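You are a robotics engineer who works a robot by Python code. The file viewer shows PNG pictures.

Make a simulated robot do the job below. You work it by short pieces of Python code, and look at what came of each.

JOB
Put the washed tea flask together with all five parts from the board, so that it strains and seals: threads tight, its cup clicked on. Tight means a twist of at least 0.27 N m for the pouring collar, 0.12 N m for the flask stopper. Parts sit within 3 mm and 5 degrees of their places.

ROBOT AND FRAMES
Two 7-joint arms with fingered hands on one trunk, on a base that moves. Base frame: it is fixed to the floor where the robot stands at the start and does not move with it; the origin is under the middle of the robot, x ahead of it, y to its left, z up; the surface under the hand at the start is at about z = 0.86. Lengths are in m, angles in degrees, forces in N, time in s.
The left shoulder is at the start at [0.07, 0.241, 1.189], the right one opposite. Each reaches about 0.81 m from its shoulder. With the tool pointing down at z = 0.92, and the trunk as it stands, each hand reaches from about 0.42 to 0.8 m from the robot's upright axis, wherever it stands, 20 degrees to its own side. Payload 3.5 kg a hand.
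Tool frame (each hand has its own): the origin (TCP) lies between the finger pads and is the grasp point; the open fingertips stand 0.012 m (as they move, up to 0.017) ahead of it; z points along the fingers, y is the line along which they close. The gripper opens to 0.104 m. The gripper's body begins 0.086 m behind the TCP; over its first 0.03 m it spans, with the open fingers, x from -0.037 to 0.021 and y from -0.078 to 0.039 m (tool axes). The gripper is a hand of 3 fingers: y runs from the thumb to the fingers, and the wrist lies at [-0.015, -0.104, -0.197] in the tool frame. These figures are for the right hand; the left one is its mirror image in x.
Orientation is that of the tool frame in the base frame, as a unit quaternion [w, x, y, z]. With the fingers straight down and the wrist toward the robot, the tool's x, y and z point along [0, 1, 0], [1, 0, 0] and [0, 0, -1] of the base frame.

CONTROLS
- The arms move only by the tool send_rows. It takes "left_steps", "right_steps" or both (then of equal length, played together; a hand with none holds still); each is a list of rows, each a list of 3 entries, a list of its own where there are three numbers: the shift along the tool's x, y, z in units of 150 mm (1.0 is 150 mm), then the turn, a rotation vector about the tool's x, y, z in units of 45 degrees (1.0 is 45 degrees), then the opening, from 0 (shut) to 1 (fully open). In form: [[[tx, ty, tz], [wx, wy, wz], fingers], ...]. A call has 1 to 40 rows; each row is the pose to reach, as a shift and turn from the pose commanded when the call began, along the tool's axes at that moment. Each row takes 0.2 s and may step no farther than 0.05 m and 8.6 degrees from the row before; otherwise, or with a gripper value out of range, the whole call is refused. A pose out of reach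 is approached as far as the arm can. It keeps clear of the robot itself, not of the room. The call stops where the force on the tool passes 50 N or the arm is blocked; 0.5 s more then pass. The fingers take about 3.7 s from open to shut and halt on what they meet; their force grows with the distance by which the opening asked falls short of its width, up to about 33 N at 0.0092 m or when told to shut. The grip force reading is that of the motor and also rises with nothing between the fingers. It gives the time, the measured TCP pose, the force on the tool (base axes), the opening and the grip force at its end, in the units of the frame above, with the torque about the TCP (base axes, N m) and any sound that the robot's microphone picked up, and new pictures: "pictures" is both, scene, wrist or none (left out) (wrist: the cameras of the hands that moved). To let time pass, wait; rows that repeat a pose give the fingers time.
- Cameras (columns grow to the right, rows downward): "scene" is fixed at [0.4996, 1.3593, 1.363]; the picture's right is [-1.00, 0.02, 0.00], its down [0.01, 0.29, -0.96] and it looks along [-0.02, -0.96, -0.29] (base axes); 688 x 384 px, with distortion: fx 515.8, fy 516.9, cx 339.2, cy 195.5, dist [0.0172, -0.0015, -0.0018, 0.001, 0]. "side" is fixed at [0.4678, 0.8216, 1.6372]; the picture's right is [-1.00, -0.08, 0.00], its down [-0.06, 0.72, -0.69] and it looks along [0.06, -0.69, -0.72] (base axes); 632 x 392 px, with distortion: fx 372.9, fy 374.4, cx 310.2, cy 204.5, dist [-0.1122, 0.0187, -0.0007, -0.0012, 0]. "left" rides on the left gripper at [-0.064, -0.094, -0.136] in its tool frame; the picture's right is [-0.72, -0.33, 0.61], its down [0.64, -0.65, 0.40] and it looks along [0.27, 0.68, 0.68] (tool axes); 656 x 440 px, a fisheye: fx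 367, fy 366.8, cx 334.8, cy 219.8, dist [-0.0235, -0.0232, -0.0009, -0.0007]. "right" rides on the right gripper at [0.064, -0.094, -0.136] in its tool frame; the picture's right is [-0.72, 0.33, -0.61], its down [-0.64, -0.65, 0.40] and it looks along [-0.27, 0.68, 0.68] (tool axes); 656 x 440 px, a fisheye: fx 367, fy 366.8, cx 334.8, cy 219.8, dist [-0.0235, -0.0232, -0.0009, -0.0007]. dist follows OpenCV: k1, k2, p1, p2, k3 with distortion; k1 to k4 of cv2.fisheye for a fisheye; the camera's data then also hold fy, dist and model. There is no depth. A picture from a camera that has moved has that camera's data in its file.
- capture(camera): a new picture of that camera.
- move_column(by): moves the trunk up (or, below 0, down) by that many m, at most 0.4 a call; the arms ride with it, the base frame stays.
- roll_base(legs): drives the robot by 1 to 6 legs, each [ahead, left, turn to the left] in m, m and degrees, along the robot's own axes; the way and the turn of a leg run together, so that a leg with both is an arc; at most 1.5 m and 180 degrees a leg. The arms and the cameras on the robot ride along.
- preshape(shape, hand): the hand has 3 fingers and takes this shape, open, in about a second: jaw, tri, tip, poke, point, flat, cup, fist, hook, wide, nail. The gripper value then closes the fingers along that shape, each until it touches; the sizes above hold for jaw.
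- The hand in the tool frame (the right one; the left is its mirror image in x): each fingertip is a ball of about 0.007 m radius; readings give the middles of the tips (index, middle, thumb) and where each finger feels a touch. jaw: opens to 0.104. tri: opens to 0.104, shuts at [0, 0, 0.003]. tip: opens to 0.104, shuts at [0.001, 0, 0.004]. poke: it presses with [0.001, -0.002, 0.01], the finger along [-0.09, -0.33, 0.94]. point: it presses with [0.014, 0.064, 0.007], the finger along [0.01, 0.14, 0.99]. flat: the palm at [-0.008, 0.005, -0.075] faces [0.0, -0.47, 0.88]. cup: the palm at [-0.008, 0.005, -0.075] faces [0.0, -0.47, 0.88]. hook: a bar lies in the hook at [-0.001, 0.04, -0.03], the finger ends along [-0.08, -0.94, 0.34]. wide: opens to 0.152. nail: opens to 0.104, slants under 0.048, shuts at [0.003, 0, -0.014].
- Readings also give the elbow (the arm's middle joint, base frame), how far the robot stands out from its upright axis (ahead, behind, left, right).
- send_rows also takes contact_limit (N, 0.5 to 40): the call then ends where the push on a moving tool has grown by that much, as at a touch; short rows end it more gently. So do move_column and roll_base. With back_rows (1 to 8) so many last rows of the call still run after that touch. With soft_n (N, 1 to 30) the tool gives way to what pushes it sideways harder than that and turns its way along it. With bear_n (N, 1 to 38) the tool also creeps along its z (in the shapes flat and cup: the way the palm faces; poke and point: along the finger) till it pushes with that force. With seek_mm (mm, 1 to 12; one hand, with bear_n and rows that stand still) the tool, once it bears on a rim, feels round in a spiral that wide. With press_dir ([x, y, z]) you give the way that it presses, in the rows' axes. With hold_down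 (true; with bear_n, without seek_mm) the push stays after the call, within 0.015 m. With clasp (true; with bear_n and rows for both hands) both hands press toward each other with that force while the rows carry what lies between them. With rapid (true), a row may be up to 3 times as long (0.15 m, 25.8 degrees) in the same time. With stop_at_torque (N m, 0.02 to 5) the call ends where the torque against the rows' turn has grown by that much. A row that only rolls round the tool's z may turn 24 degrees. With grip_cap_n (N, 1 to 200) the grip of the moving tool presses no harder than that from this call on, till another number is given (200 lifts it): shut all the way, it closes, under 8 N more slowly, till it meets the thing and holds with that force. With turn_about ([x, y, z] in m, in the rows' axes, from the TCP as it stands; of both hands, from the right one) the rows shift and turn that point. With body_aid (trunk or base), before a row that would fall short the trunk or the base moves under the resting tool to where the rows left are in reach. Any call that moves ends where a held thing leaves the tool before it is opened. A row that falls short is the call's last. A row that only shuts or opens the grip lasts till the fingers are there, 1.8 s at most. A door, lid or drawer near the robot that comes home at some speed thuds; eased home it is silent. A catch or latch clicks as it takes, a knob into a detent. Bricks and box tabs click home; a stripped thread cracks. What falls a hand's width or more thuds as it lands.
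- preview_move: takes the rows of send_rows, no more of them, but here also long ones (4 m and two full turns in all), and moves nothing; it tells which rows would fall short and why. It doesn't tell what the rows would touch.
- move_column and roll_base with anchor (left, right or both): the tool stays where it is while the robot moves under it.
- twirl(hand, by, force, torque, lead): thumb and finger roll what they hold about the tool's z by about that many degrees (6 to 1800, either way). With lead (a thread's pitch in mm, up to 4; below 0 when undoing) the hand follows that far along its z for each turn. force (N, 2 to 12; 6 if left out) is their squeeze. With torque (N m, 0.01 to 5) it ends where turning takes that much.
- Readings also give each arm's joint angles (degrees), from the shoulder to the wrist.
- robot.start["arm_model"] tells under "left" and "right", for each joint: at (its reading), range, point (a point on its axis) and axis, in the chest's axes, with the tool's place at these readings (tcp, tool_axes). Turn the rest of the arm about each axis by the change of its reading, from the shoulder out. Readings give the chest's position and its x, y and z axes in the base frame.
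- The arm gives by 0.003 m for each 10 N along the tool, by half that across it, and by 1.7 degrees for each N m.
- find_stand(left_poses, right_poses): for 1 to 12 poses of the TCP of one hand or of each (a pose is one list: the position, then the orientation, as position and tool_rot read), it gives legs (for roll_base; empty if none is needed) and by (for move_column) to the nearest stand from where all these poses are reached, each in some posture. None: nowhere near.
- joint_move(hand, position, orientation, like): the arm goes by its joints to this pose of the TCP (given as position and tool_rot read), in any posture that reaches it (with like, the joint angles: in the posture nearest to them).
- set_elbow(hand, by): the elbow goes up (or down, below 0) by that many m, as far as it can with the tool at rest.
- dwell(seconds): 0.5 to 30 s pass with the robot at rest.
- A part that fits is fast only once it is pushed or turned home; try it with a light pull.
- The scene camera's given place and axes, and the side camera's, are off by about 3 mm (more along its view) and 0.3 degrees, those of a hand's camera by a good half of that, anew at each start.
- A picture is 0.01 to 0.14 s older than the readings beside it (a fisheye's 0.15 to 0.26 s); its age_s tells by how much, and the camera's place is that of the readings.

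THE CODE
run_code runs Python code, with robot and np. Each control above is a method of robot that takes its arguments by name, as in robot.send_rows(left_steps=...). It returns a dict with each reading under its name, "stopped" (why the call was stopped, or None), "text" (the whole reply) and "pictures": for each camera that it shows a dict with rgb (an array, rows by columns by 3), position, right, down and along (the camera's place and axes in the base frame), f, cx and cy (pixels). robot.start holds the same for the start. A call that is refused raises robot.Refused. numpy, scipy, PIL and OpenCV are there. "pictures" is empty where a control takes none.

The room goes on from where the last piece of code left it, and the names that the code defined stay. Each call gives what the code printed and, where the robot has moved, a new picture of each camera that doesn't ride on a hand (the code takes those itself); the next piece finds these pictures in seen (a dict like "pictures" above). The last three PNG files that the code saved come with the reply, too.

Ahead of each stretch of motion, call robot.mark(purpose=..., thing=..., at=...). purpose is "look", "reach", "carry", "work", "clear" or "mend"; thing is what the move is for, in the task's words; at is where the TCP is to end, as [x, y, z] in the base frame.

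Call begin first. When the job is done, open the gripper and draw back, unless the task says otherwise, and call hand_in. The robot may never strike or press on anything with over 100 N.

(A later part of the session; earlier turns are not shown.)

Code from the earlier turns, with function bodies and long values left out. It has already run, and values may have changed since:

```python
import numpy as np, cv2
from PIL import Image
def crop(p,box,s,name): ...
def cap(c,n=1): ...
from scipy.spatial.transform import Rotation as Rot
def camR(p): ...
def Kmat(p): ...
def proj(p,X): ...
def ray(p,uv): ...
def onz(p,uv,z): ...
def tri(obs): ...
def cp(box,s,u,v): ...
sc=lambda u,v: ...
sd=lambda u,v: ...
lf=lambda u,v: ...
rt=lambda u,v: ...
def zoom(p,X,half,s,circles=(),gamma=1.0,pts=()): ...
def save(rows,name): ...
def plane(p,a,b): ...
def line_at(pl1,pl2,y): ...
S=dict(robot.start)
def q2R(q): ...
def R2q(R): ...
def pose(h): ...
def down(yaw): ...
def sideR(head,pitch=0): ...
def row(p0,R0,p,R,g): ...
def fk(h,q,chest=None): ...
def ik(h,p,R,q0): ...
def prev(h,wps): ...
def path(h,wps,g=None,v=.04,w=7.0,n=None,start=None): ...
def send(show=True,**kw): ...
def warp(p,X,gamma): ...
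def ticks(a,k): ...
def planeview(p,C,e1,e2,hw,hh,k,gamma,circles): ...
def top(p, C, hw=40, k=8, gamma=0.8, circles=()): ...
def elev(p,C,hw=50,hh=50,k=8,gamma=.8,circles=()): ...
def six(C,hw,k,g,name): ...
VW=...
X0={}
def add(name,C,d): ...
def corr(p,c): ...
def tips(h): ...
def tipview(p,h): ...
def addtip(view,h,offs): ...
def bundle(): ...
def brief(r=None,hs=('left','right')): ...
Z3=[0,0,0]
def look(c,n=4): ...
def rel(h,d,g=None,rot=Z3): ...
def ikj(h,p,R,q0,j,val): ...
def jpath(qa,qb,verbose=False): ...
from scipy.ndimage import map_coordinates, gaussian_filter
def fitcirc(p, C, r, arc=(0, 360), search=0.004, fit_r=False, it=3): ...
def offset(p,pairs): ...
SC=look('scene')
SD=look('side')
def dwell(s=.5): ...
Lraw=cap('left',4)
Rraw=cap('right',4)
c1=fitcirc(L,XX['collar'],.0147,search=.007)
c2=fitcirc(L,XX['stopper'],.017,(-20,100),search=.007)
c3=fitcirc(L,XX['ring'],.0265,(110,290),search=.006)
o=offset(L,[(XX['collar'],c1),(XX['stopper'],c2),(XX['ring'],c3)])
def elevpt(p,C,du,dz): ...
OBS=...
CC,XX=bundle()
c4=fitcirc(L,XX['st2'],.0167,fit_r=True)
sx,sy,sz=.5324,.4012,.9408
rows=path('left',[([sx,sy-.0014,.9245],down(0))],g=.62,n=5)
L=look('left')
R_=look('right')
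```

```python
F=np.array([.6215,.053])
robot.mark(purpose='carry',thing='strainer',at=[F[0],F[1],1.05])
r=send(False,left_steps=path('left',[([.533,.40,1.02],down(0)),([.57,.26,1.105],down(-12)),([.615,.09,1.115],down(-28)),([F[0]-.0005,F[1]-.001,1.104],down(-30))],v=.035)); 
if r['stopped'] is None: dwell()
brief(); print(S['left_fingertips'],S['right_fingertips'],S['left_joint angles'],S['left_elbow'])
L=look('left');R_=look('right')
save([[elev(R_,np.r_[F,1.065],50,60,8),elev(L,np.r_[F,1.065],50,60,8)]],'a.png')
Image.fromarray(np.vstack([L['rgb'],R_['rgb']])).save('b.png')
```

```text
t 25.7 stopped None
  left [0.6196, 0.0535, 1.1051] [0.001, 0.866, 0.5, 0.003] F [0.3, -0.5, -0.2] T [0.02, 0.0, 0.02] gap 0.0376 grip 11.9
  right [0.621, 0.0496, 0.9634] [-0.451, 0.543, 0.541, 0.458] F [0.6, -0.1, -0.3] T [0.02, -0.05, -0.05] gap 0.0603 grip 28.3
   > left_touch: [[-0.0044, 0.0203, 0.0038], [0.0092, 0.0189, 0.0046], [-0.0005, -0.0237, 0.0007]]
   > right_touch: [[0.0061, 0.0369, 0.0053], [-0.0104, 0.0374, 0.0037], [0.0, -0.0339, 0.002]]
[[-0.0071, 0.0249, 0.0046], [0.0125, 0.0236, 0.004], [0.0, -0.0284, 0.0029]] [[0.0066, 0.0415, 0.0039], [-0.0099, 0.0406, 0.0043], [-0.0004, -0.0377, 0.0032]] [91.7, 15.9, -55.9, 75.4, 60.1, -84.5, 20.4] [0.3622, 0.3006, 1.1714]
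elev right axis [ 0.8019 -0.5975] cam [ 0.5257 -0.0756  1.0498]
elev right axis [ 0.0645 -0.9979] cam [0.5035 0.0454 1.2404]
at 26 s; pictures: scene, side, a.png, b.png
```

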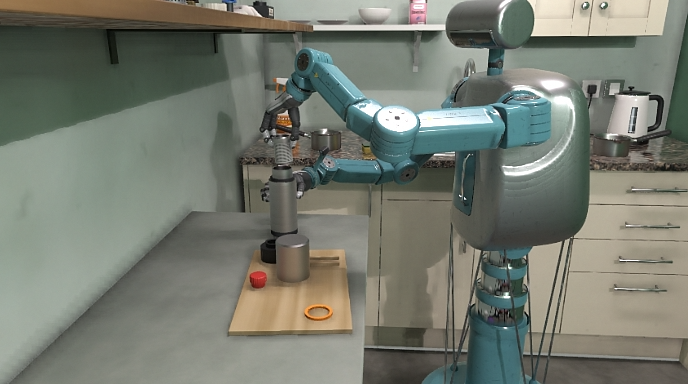

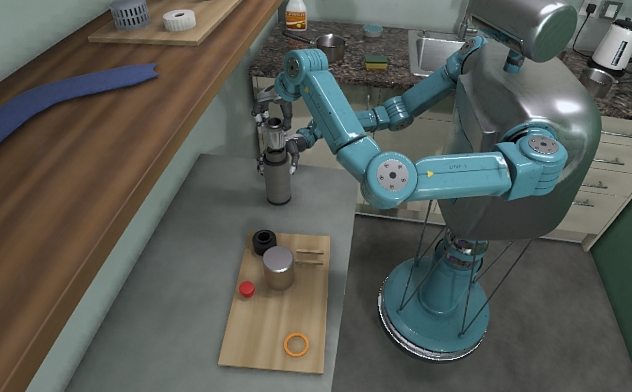

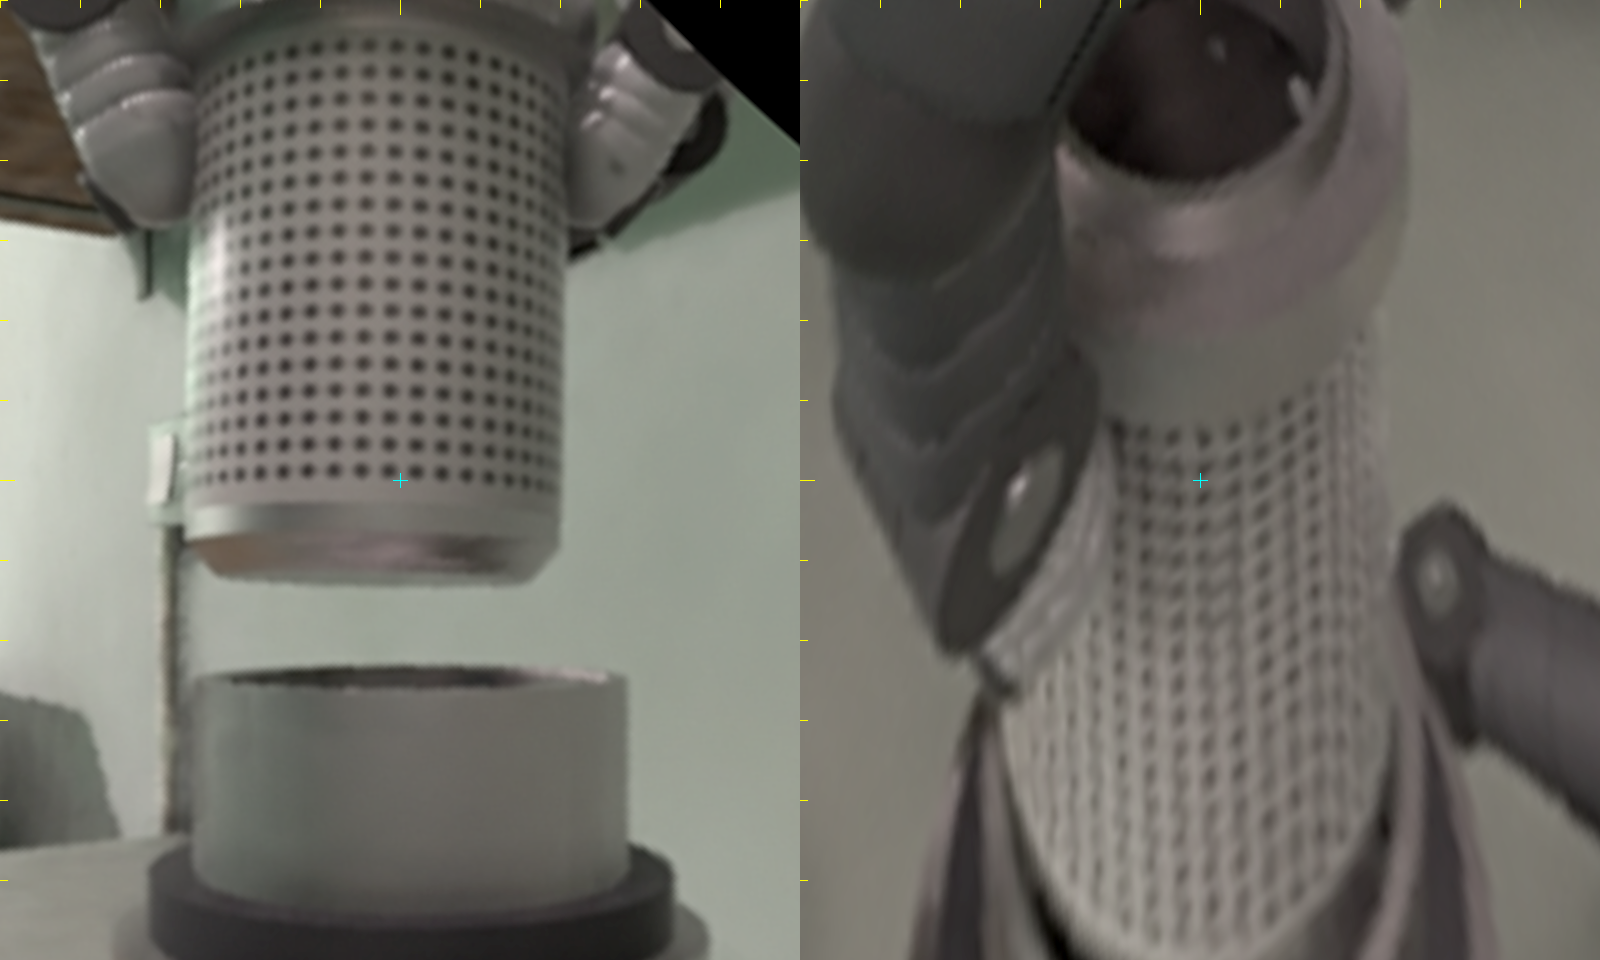

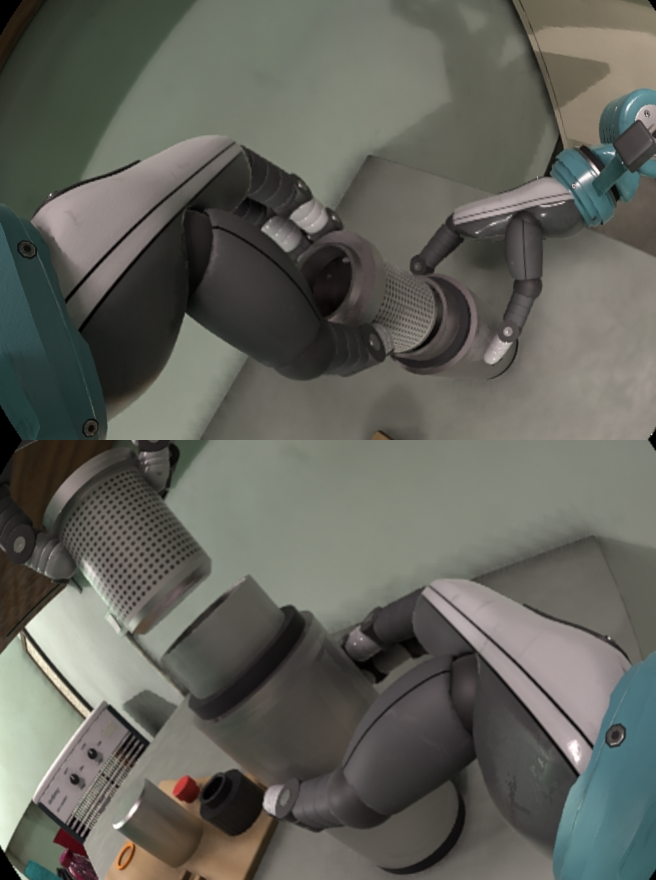

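```python
def edges(p,C,z0,z1,r,tol=.004):
    # silhouette of an upright cylinder: lateral places (mm) of both edges in the upright plane through C
    C=np.array([C[0],C[1],0.]); d=C-p['position']; d[2]=0; D=np.linalg.norm(d); d/=D; e1=np.array([d[1],-d[0],0])
    img=np.sqrt(p['rgb'].astype(float)); zs=np.linspace(z0,z1,15); out=[]
    for sg in(-1,1):
        u=sg*r+np.arange(-tol,tol,.0001); X=C+u[:,None,None]*e1+zs[None,:,None]*np.array([0,0,1.])
        uv=proj(p,X.reshape(-1,3)); v=np.stack([map_coordinates(img[...,c],[uv[:,1],uv[:,0]],order=1) for c in range(3)],-1).reshape(X.shape)
        g=np.linalg.norm(gaussian_filter(v,(3,1,0),order=(1,0,0)),axis=-1).mean(1); out.append(u[g.argmax()]*1000)
    a=np.arctan(np.array(out)/1000/D); m=a.mean()
    return dict(c=round(D*np.tan(m)*1000,2),r=round(D*np.sin((a[1]-a[0])/2)*1000,2),e1=e1[:2].round(3))
print('R neck',edges(R_,F,1.024,1.036,.027),'band',edges(R_,F,1.008,1.013,.0325,.003))
print('R strainer',edges(R_,F+[-.0026,.002],1.059,1.065,.0235,.002),edges(R_,F+[-.0026,.002],1.08,1.09,.0235,.002))
n1=fitcirc(L,np.r_[F,1.040],.0235,(110,260)); n2=fitcirc(L,np.r_[F,1.015],.032,(60,300),fit_r=True); print(n1,n2)
save([[top(L,np.r_[F,1.040],45,9,.7,[n1,n2]),top(L,np.r_[F,1.057],45,9,.7)]],'a.png')
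```

```text
R neck {'c': np.float64(-0.39), 'r': np.float64(28.35), 'e1': array([ 0.802, -0.598])} band {'c': np.float64(1.3), 'r': np.float64(32.09), 'e1': array([ 0.802, -0.598])}
R strainer {'c': np.float64(-0.15), 'r': np.float64(23.3), 'e1': array([ 0.814, -0.581])} {'c': np.float64(0.24), 'r': np.float64(23.2), 'e1': array([ 0.814, -0.581])}
[0.621  0.0522 1.04   0.0235] [0.6199 0.0525 1.015  0.0321]
at 26 s; pictures: a.png
```

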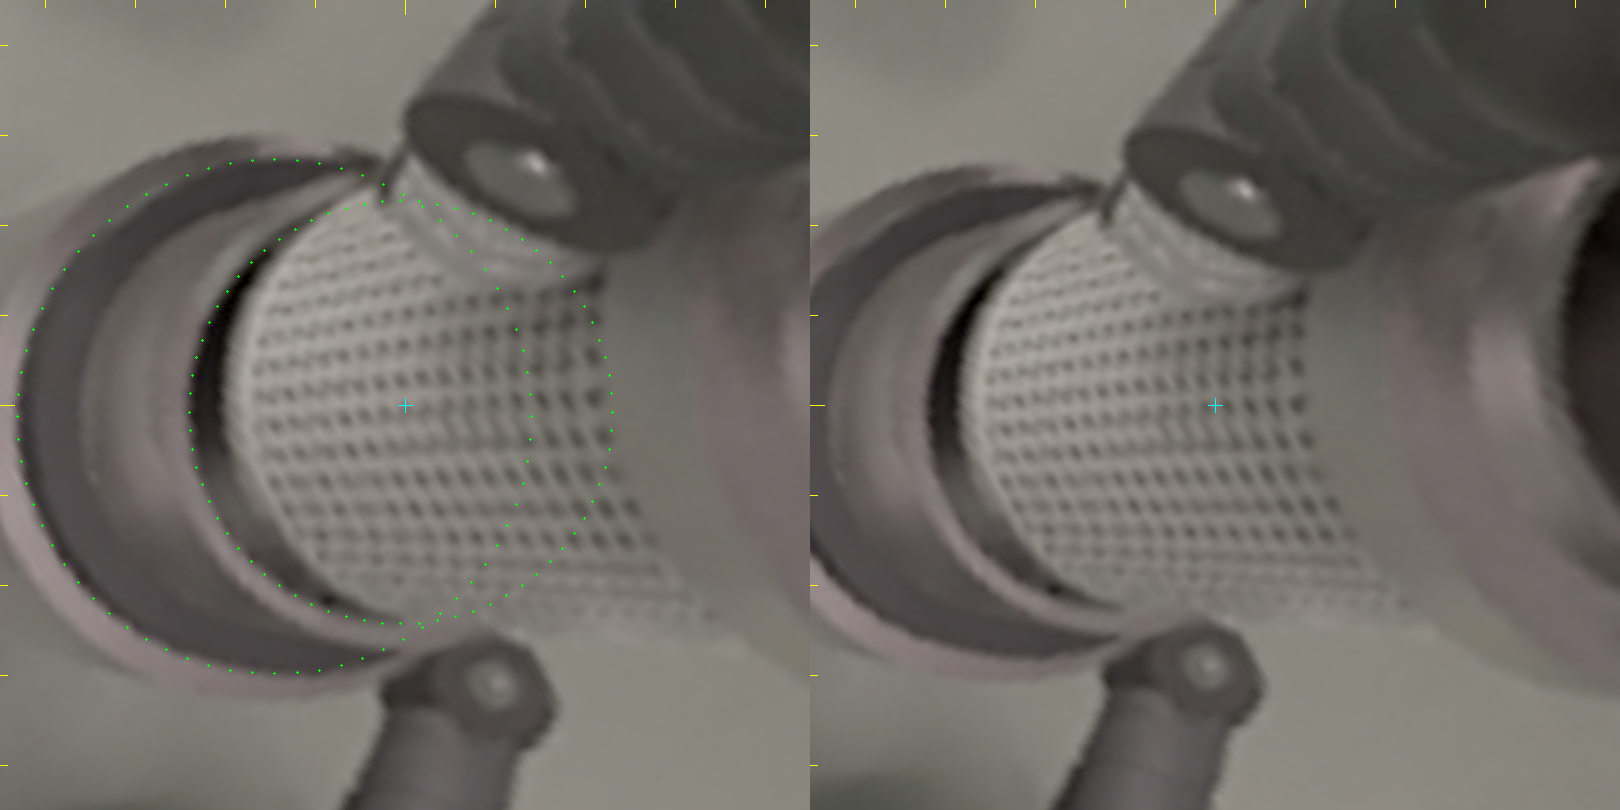

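```python
b=fitcirc(L,[.6166,.0539,1.057],.0233,(120,255),search=.002)
t1=fitcirc(L,[.62,.056,1.1238],.0168,(180,340),search=.005); t2=fitcirc(L,[.62,.056,1.1198],.026,(170,320),search=.005); t3=fitcirc(L,[.62,.056,1.1105],.026,(170,240),search=.004)
print(b,t1,t2,t3)
SC=look('scene')
print(edges(SC,b[:2],1.06,1.07,.0233),edges(SC,b[:2],1.08,1.09,.0233))
save([[top(L,[.62,.056,1.12],45,8,.7,[b,t1,t2,t3]),elev(SC,[.62,.055,1.08],45,45,8,.9,[b,t2])]],'a.png')
```

```text
[0.6165 0.0535 1.057  0.0233] [0.6197 0.0542 1.1238 0.0168] [0.6214 0.0605 1.1198 0.026 ] [0.6166 0.0558 1.1105 0.026 ]
{'c': np.float64(-0.6), 'r': np.float64(23.1), 'e1': array([-0.996, -0.09 ])} {'c': np.float64(-0.85), 'r': np.float64(21.95), 'e1': array([-0.996, -0.09 ])}
elev right axis [-0.9957 -0.0926] cam [0.4989 1.3567 1.3625]
at 26 s; pictures: a.png
```

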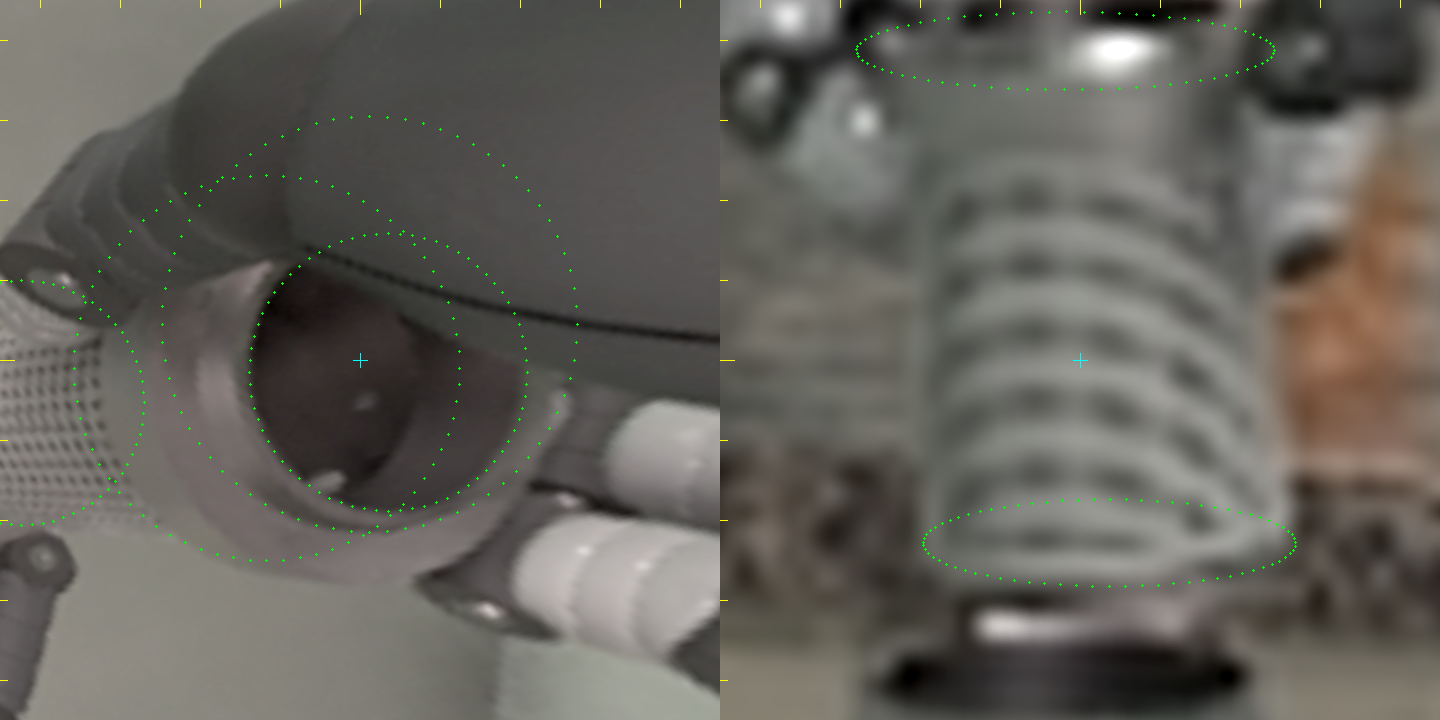

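```python
def fixmove(h,pivot,axis,shift,n=3,g=None):
    p0,R0=pose(h); a=np.array(axis,float); a/=np.linalg.norm(a); dR=Rot.from_rotvec(np.cross(a,[0,0,1]))
    return path(h,[(np.array(pivot)+dR.apply(p0-pivot)+shift,dR*R0)],n=n,g=g)
F=np.array([.621,.0522])
r=send(False,left_steps=fixmove('left',b[:3],[.037,.012,1],np.r_[F-b[:2],-.008],n=4)); dwell(); brief(hs=['left'])
L=look('left');R_=look('right')
zb=1.057+S['left_position'][2]-1.1051
print('R band',edges(R_,F,1.008,1.013,.0325,.003),'strainer',edges(R_,F,zb+.002,zb+.008,.0235,.003),edges(R_,F,zb+.025,zb+.033,.0235,.003))
b=fitcirc(L,np.r_[F,zb],.0233,(120,255),search=.002); n2=fitcirc(L,np.r_[F,1.015],.032,(80,280)); print(b,n2)
save([[elev(R_,np.r_[F,1.06],50,50,8),top(L,np.r_[F,1.040],50,8,.7,[b,n2])]],'a.png')
```

```text
t 27.4 stopped None
  left [0.6229, 0.0512, 1.0983] [0.006, 0.866, 0.499, 0.02] F [0.5, -0.9, -0.4] T [0.03, 0.0, 0.01] gap 0.0376 grip 11.9
   > left_touch: [[-0.0047, 0.0196, 0.0042], [0.0093, 0.0187, 0.0038], [-0.0003, -0.024, 0.0001]]
   > right_touch: [[0.0062, 0.0367, 0.0055], [-0.0104, 0.0369, 0.0043], [-0.0009, -0.0341, 0.002]]
R band {'c': np.float64(1.15), 'r': np.float64(31.84), 'e1': array([ 0.802, -0.598])} strainer {'c': np.float64(1.62), 'r': np.float64(22.52), 'e1': array([ 0.802, -0.598])} {'c': np.float64(0.93), 'r': np.float64(23.2), 'e1': array([ 0.802, -0.598])}
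[0.6203 0.0511 1.0502 0.0233] [0.6197 0.0526 1.015  0.032 ]
elev right axis [ 0.8019 -0.5975] cam [ 0.5258 -0.0756  1.05  ]
at 27 s; pictures: scene, side, a.png
```

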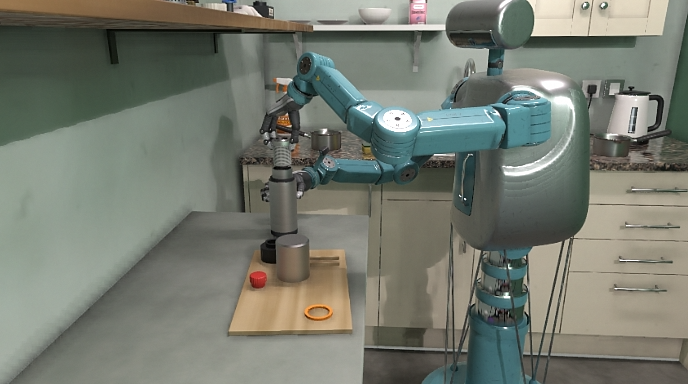

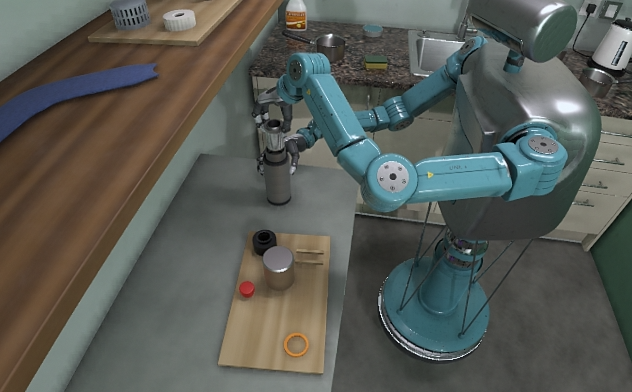

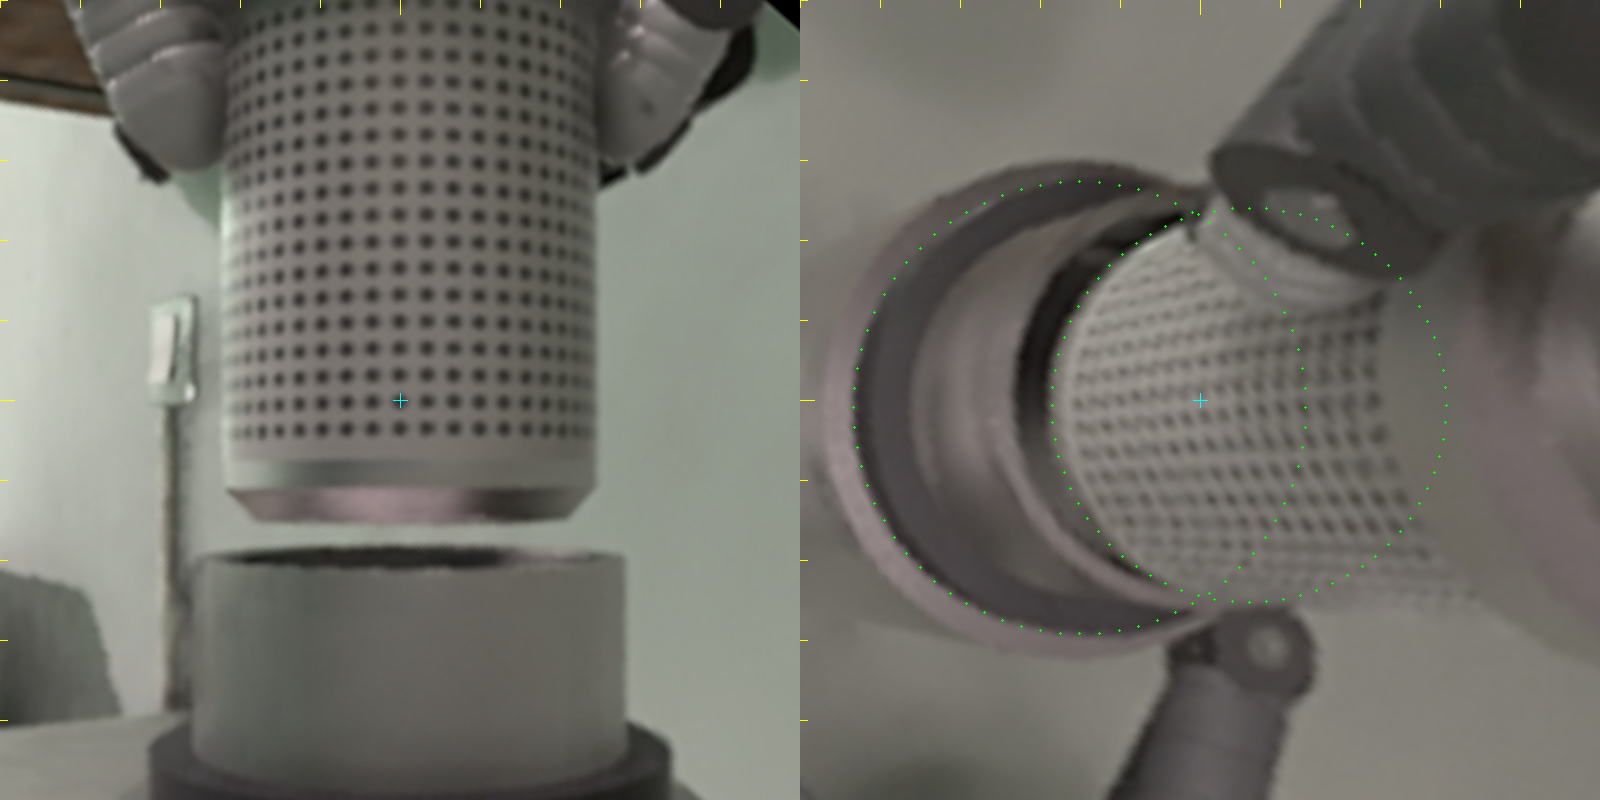

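```python
rows=[rel('left',[.0006,.0009,-dz]) for dz in np.r_[.002,np.linspace(.006,.044,9)]]
r=send(False,left_steps=rows,contact_limit=4); dwell(); brief()
L=look('left');R_=look('right')
save([[elev(R_,np.r_[F,1.05],50,50,8),top(L,np.r_[F,1.040],50,8,.7)]],'a.png')
```

```text
t 30.4 stopped None
  left [0.6224, 0.0513, 1.0523] [0.005, 0.866, 0.499, 0.021] F [0.0, 0.8, -1.6] T [-0.01, 0.02, -0.02] gap 0.0376 grip 12.6
  right [0.6209, 0.0495, 0.9635] [-0.452, 0.543, 0.541, 0.457] F [-0.1, 0.0, 0.4] T [0.0, 0.0, -0.04] gap 0.0603 grip 28.2
   > left_touch: [[-0.0052, 0.0201, 0.0033], [0.0093, 0.0196, 0.0026], [-0.0015, -0.0243, -0.0002]]
   > right_touch: [[0.0063, 0.0365, 0.0053], [-0.0099, 0.0374, 0.0045], [-0.0005, -0.0336, 0.0018]]
elev right axis [ 0.8018 -0.5976] cam [ 0.5257 -0.0757  1.05  ]
at 30 s; pictures: scene, side, a.png
```

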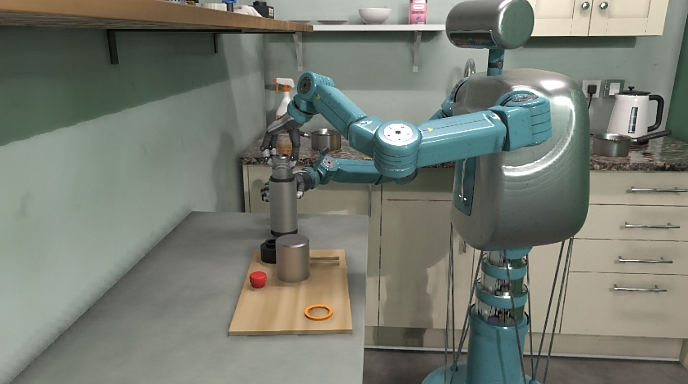

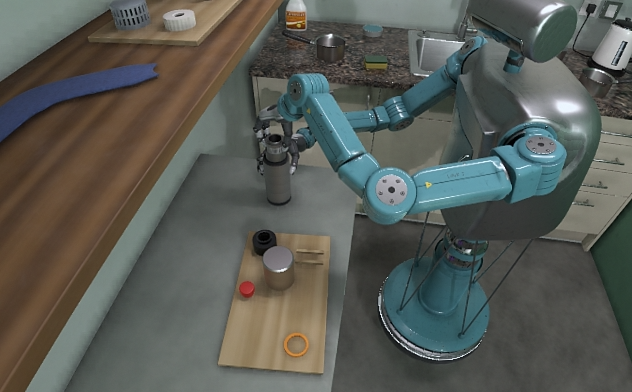

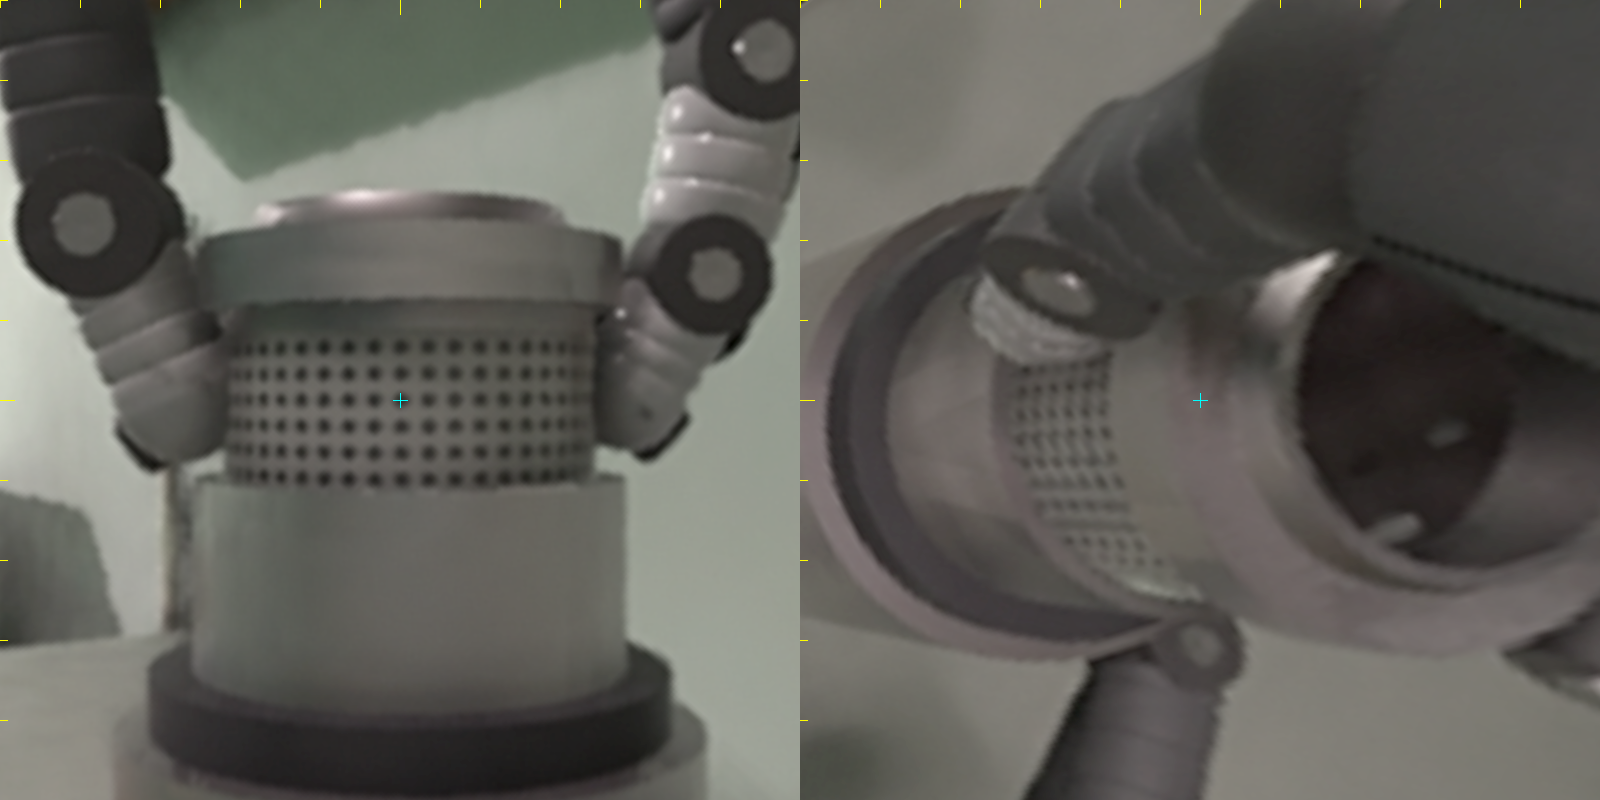

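```python
robot.mark(purpose='clear',thing='strainer',at=[.622,.051,1.052])
r=send(False,left_steps=[rel('left',Z3,g) for g in(.44,.48,.52,.66)]); dwell(); brief()
L=look('left');R_=look('right')
t1=fitcirc(L,np.r_[F,1.052],.0168,(150,400),search=.003,fit_r=True); print(t1)
save([[elev(R_,np.r_[F,1.05],50,50,8),top(L,np.r_[F,1.048],50,8,.7,[t1])]],'a.png')
```

```text
t 33.3 stopped None
  left [0.6223, 0.0512, 1.0524] [0.006, 0.866, 0.499, 0.02] F [-0.6, -0.7, 0.1] T [-0.02, 0.01, -0.03] gap 0.0668 grip 0.1
  right [0.621, 0.0496, 0.9635] [-0.452, 0.543, 0.541, 0.457] F [0.0, -0.6, 0.2] T [-0.04, 0.05, -0.01] gap 0.0603 grip 28.0
   > right_touch: [[0.0062, 0.0367, 0.006], [-0.0105, 0.0374, 0.0035], [0.0003, -0.0336, 0.0011]]
[0.6219 0.0512 1.052  0.0169]
elev right axis [ 0.8019 -0.5975] cam [ 0.5258 -0.0756  1.05  ]
at 33 s; pictures: scene, side, a.png
```

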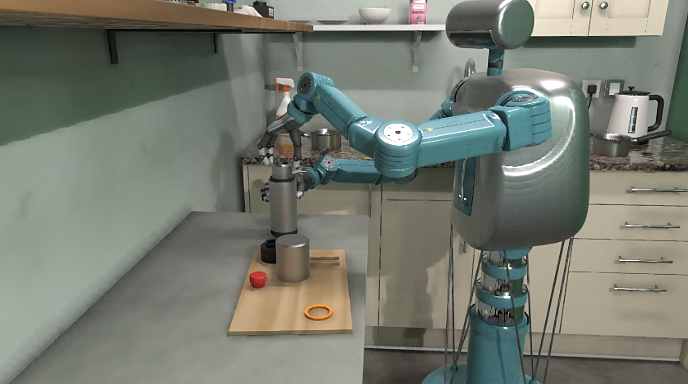

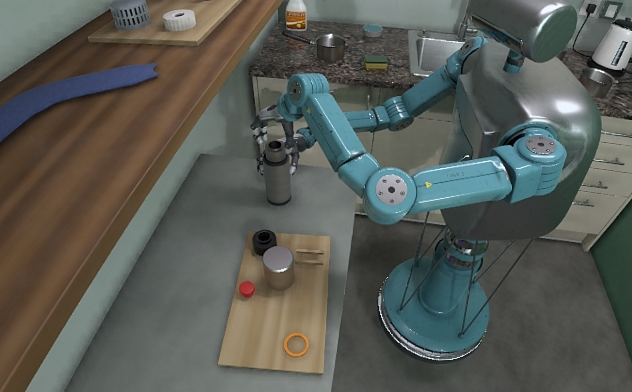

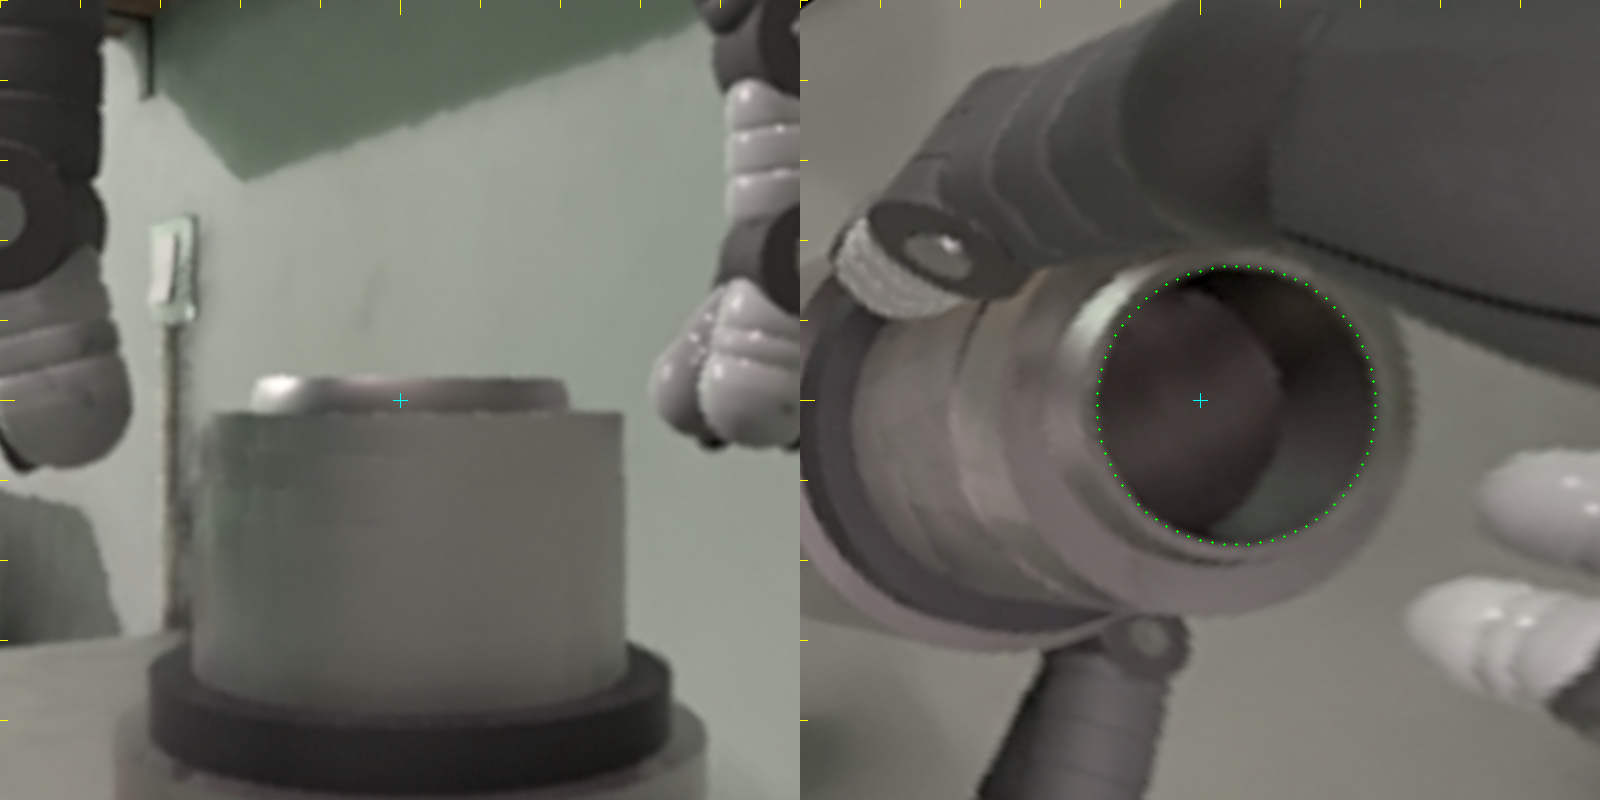

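```python
rx,ry=XX['ring'][:2]
wl=[([.62,.055,1.095],down(-28)),([.55,.33,1.05],down(-10)),([rx,ry-.02,.95],down(-10)),([rx,ry-.0014,.897],down(-10))]
t=prev('left',wl+[([rx,ry,.878],down(-10)),([rx,ry-.02,.95],down(-10)),([.55,.3,1.06],down(-15)),([.621,.052,1.07],down(-30))]); print(t)
if t.startswith('every'):
    robot.mark(purpose='reach',thing='sealing ring',at=[rx,ry,.879])
    r=send(False,left_steps=path('left',wl,g=.64)); dwell(); brief(hs=['left']); print(S['left_joint angles'],S['left_fingertips'])
    L=look('left');R_=look('right')
    c=fitcirc(L,XX['ring'],.0266,(-60,100),fit_r=True); c2=fitcirc(L,XX['ring'],.02,(150,290),fit_r=True); print(c,c2)
    save([[top(L,XX['ring'],40,9,.9,[c,c2]),elev(R_,XX['ring'],60,60,6)]],'a.png')
```

```text
every row is in reach
left fingertips at the last pose, as now bent (base frame): [[0.654, 0.026, 1.067], [0.662, 0.041, 1.067], [0.585, 0.073, 1.068]]
t 38.1 stopped None
  left [0.5214, 0.4969, 0.8979] [0.001, 0.767, 0.642, -0.001] F [-0.3, 0.0, 0.4] T [0.0, 0.0, -0.04] gap 0.0665 grip 0.0
   > right_touch: [[0.0063, 0.0365, 0.0054], [-0.011, 0.0366, 0.0042], [-0.0001, -0.0342, 0.0016]]
[48.2, 76.6, -47.1, 85.8, 84.1, -46.5, -6.2] [[-0.006, 0.0406, 0.0042], [0.0106, 0.0412, 0.0043], [0.0005, -0.0415, 0.0032]]
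[0.522  0.497  0.8734 0.0266] [0.5217 0.4972 0.8734 0.0208]
elev right axis [1.     0.0075] cam [ 0.5256 -0.0756  1.0498]
at 38 s; pictures: scene, side, a.png
```

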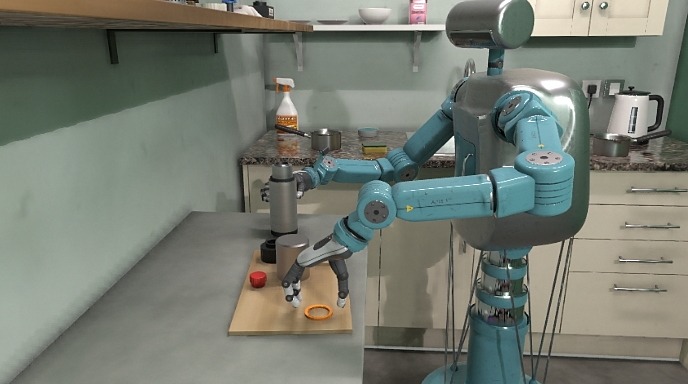

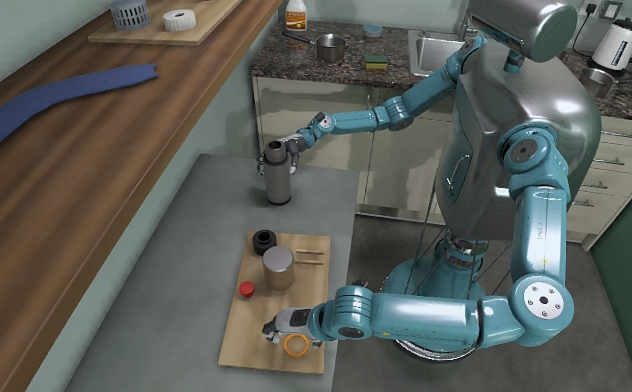

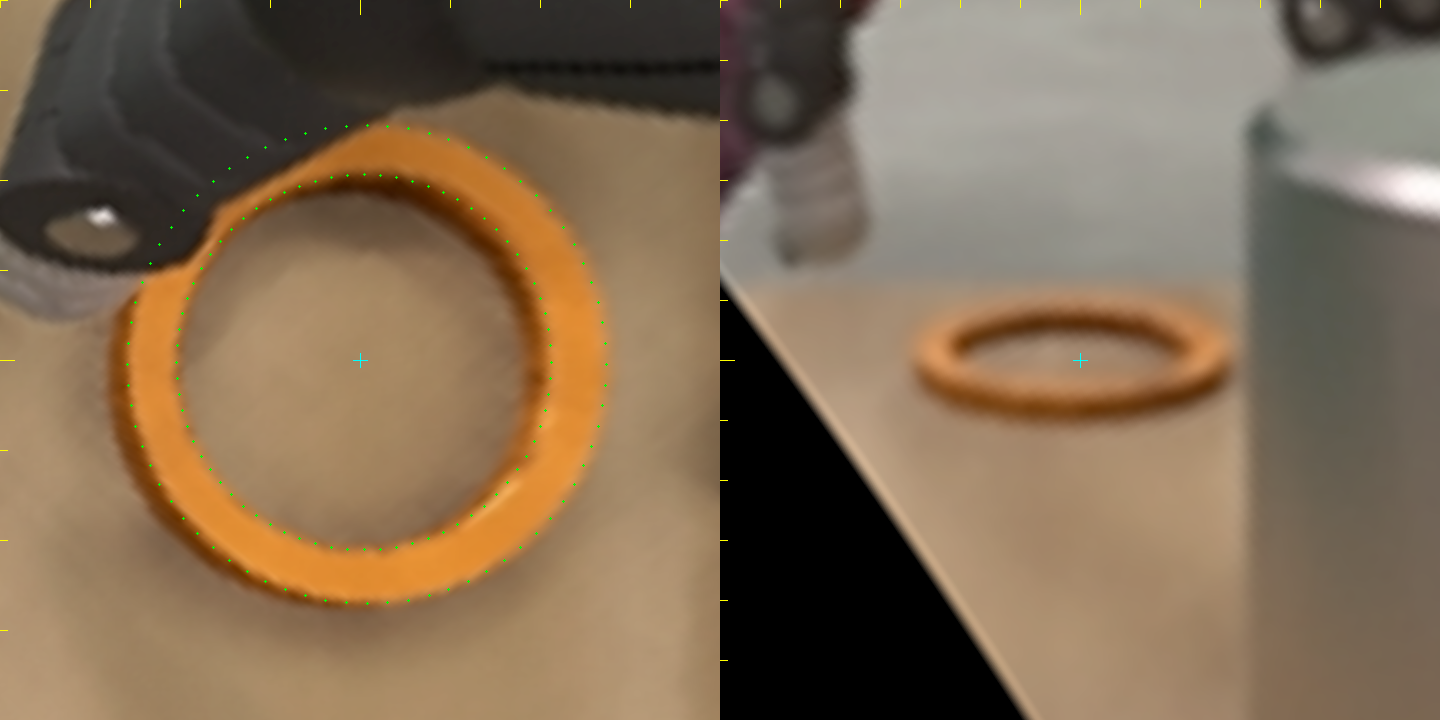

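```python
p0,_=pose('left'); d=np.array([.5221,.4956])-p0[:2]
r=send(False,left_steps=[rel('left',np.r_[d,-dz],.58) for dz in(.005,.010,.014,.016,.017,.018,.019,.020,.021,.022,.023)],contact_limit=3); brief(hs=['left']); print(S['left_fingertips'])
print(tips('left'))
L=look('left');R_=look('right')
save([[top(L,XX['ring'],45,8,.9),elev(R_,XX['ring'],45,45,8),elev(look('scene'),XX['ring'],45,45,8)]],'a.png')
```

```text
t 40.1 stopped stopped in row 8 (left hand): the force on the tool changed by as much as was asked; the commanded pose now lies on the row's line, as far along as the tool got
  left [0.522, 0.495, 0.8823] [0.001, 0.766, 0.643, -0.001] F [-0.4, 0.4, 0.8] T [-0.02, -0.05, 0.02] gap 0.0599 grip 0.0
   > left_touch: [-, [0.0088, 0.0366, 0.0119], -]
   > right_touch: [[0.006, 0.0366, 0.0049], [-0.0107, 0.0363, 0.004], [0.0003, -0.0334, 0.0024]]
   > left joints allow a turn about the tool's z of: [60.0, -160.0]
   > stopped in row 8 (left hand): the force on the tool changed by as much as was asked; the commanded pose now lies on the row's line, as far along as the tool got
[[-0.0056, 0.0382, 0.0039], [0.0106, 0.0366, 0.0042], [0.0006, -0.0386, 0.0025]]
[[0.5587 0.4829 0.8784]
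 [0.5599 0.4991 0.8781]
 [0.4841 0.5023 0.8798]]
elev right axis [1.     0.0073] cam [ 0.5255 -0.0756  1.0497]
elev right axis [-0.9997 -0.0261] cam [0.4989 1.3567 1.3625]
at 40 s; pictures: scene, side
```

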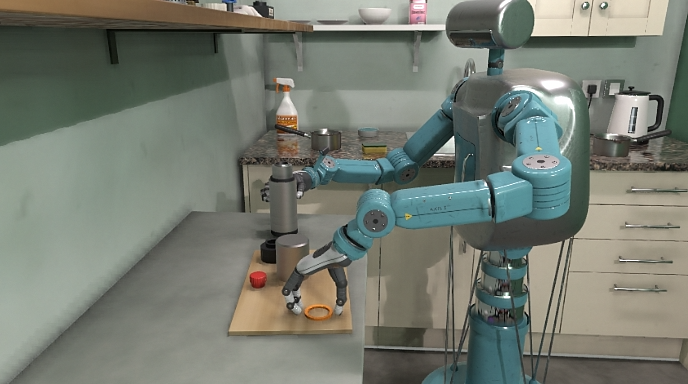

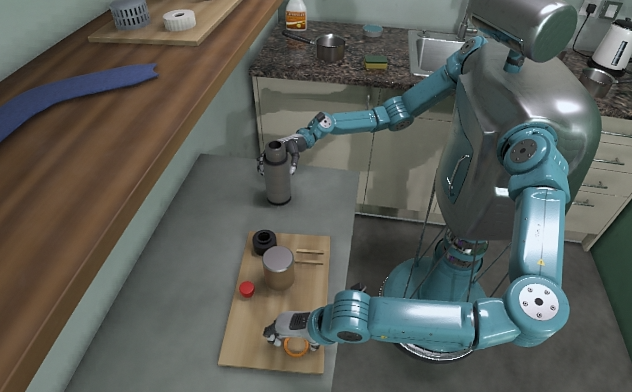

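View /workdir/runs/start0/a.png

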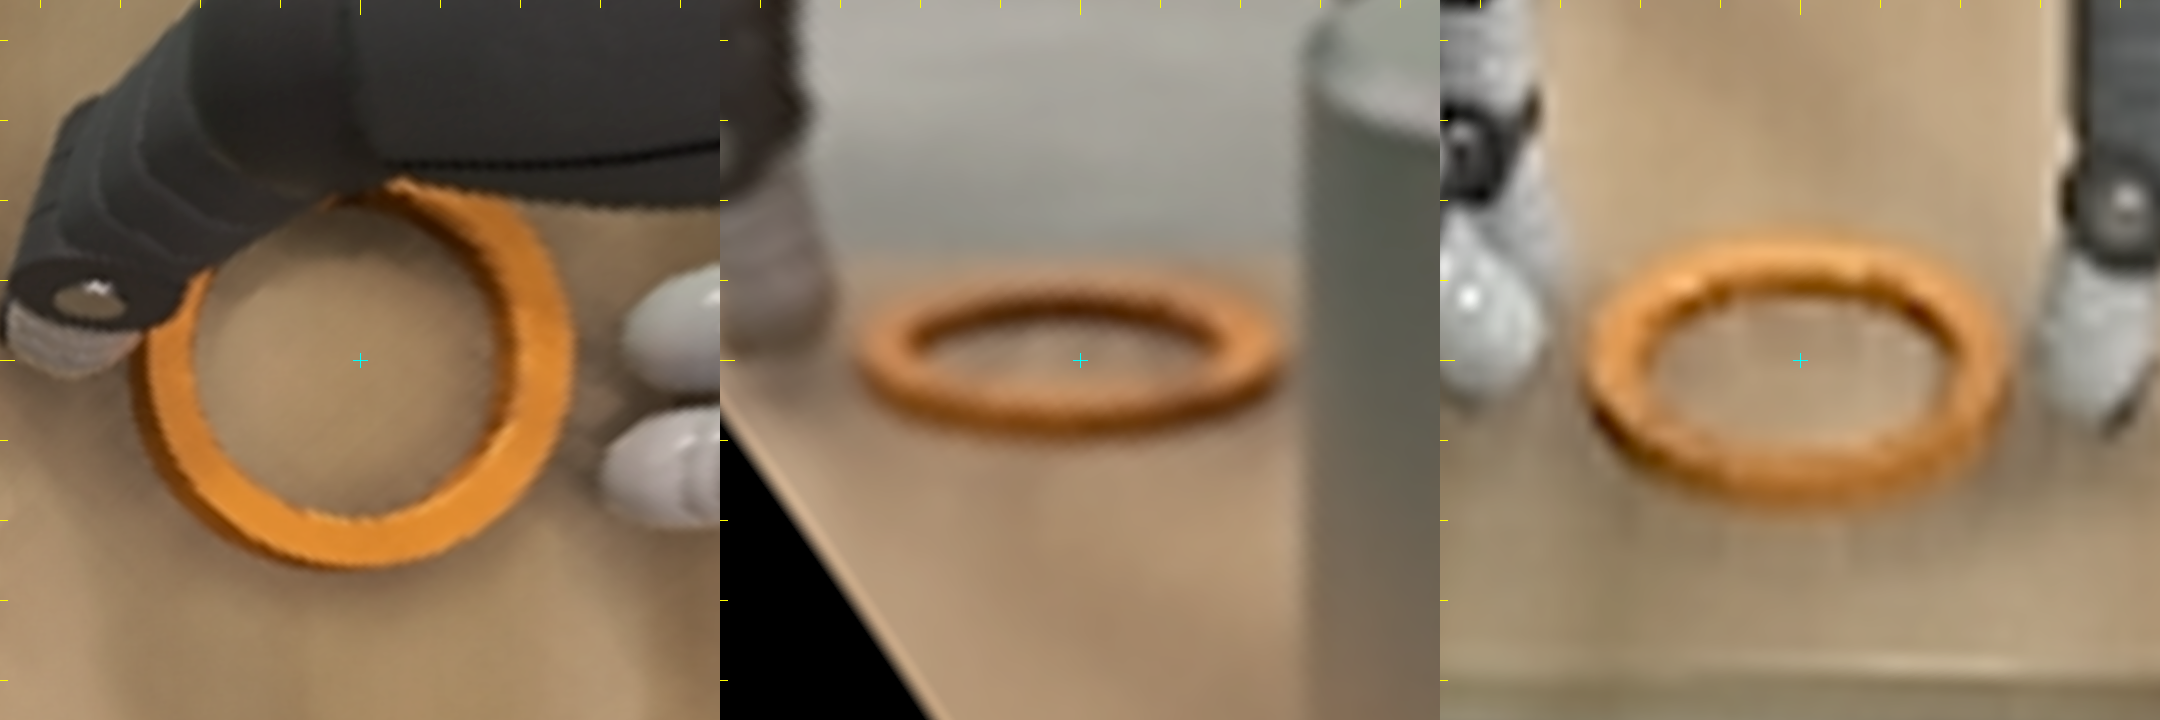

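```python
r=send(False,left_steps=[rel('left',Z3)]*4,bear_n=4); brief(hs=['left']); print(S['left_fingertips'])
r=send(False,left_steps=[rel('left',Z3,0)],bear_n=4,grip_cap_n=5); brief(hs=['left']); print(S['left_fingertips'])
L=look('left');R_=look('right')
save([[top(L,XX['ring'],45,7,.9),elev(R_,XX['ring'],45,45,7),elev(look('scene'),XX['ring'],45,45,7)]],'a.png')
```

```text
t 41.4 stopped None
  left [0.5224, 0.4949, 0.8819] [0.001, 0.766, 0.643, -0.001] F [-0.1, -0.2, 2.2] T [0.02, -0.02, 0.01] gap 0.0588 grip 0.1
   > left_touch: [-, [0.0087, 0.0357, 0.0124], [-0.0035, -0.0415, 0.0126]]
   > right_touch: [[0.0059, 0.036, 0.0048], [-0.0113, 0.0369, 0.0039], [-0.0007, -0.0343, 0.0019]]
   > left joints allow a turn about the tool's z of: [60.0, -160.0]
[[-0.0064, 0.0363, 0.003], [0.0106, 0.0366, 0.0042], [0.0006, -0.0386, 0.0025]]
t 43.0 stopped None
  left [0.5219, 0.4946, 0.8821] [0.001, 0.766, 0.643, -0.001] F [-0.6, -0.7, 3.8] T [0.02, 0.01, 0.0] gap 0.044 grip 5.0
   > left_touch: [[-0.0047, 0.0226, 0.007], [0.0095, 0.0229, 0.0064], [-0.0004, -0.0274, 0.0066]]
   > right_touch: [[0.0058, 0.037, 0.0049], [-0.0107, 0.0371, 0.0039], [0.0003, -0.034, 0.0022]]
   > left joints allow a turn about the tool's z of: [60.0, -160.0]
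[[-0.0058, 0.0275, 0.003], [0.0104, 0.028, 0.0043], [-0.0006, -0.0316, 0.003]]
elev right axis [1.     0.0073] cam [ 0.5255 -0.0756  1.0499]
elev right axis [-0.9997 -0.0261] cam [0.4989 1.3567 1.3625]
at 43 s; pictures: scene, side, a.png
```

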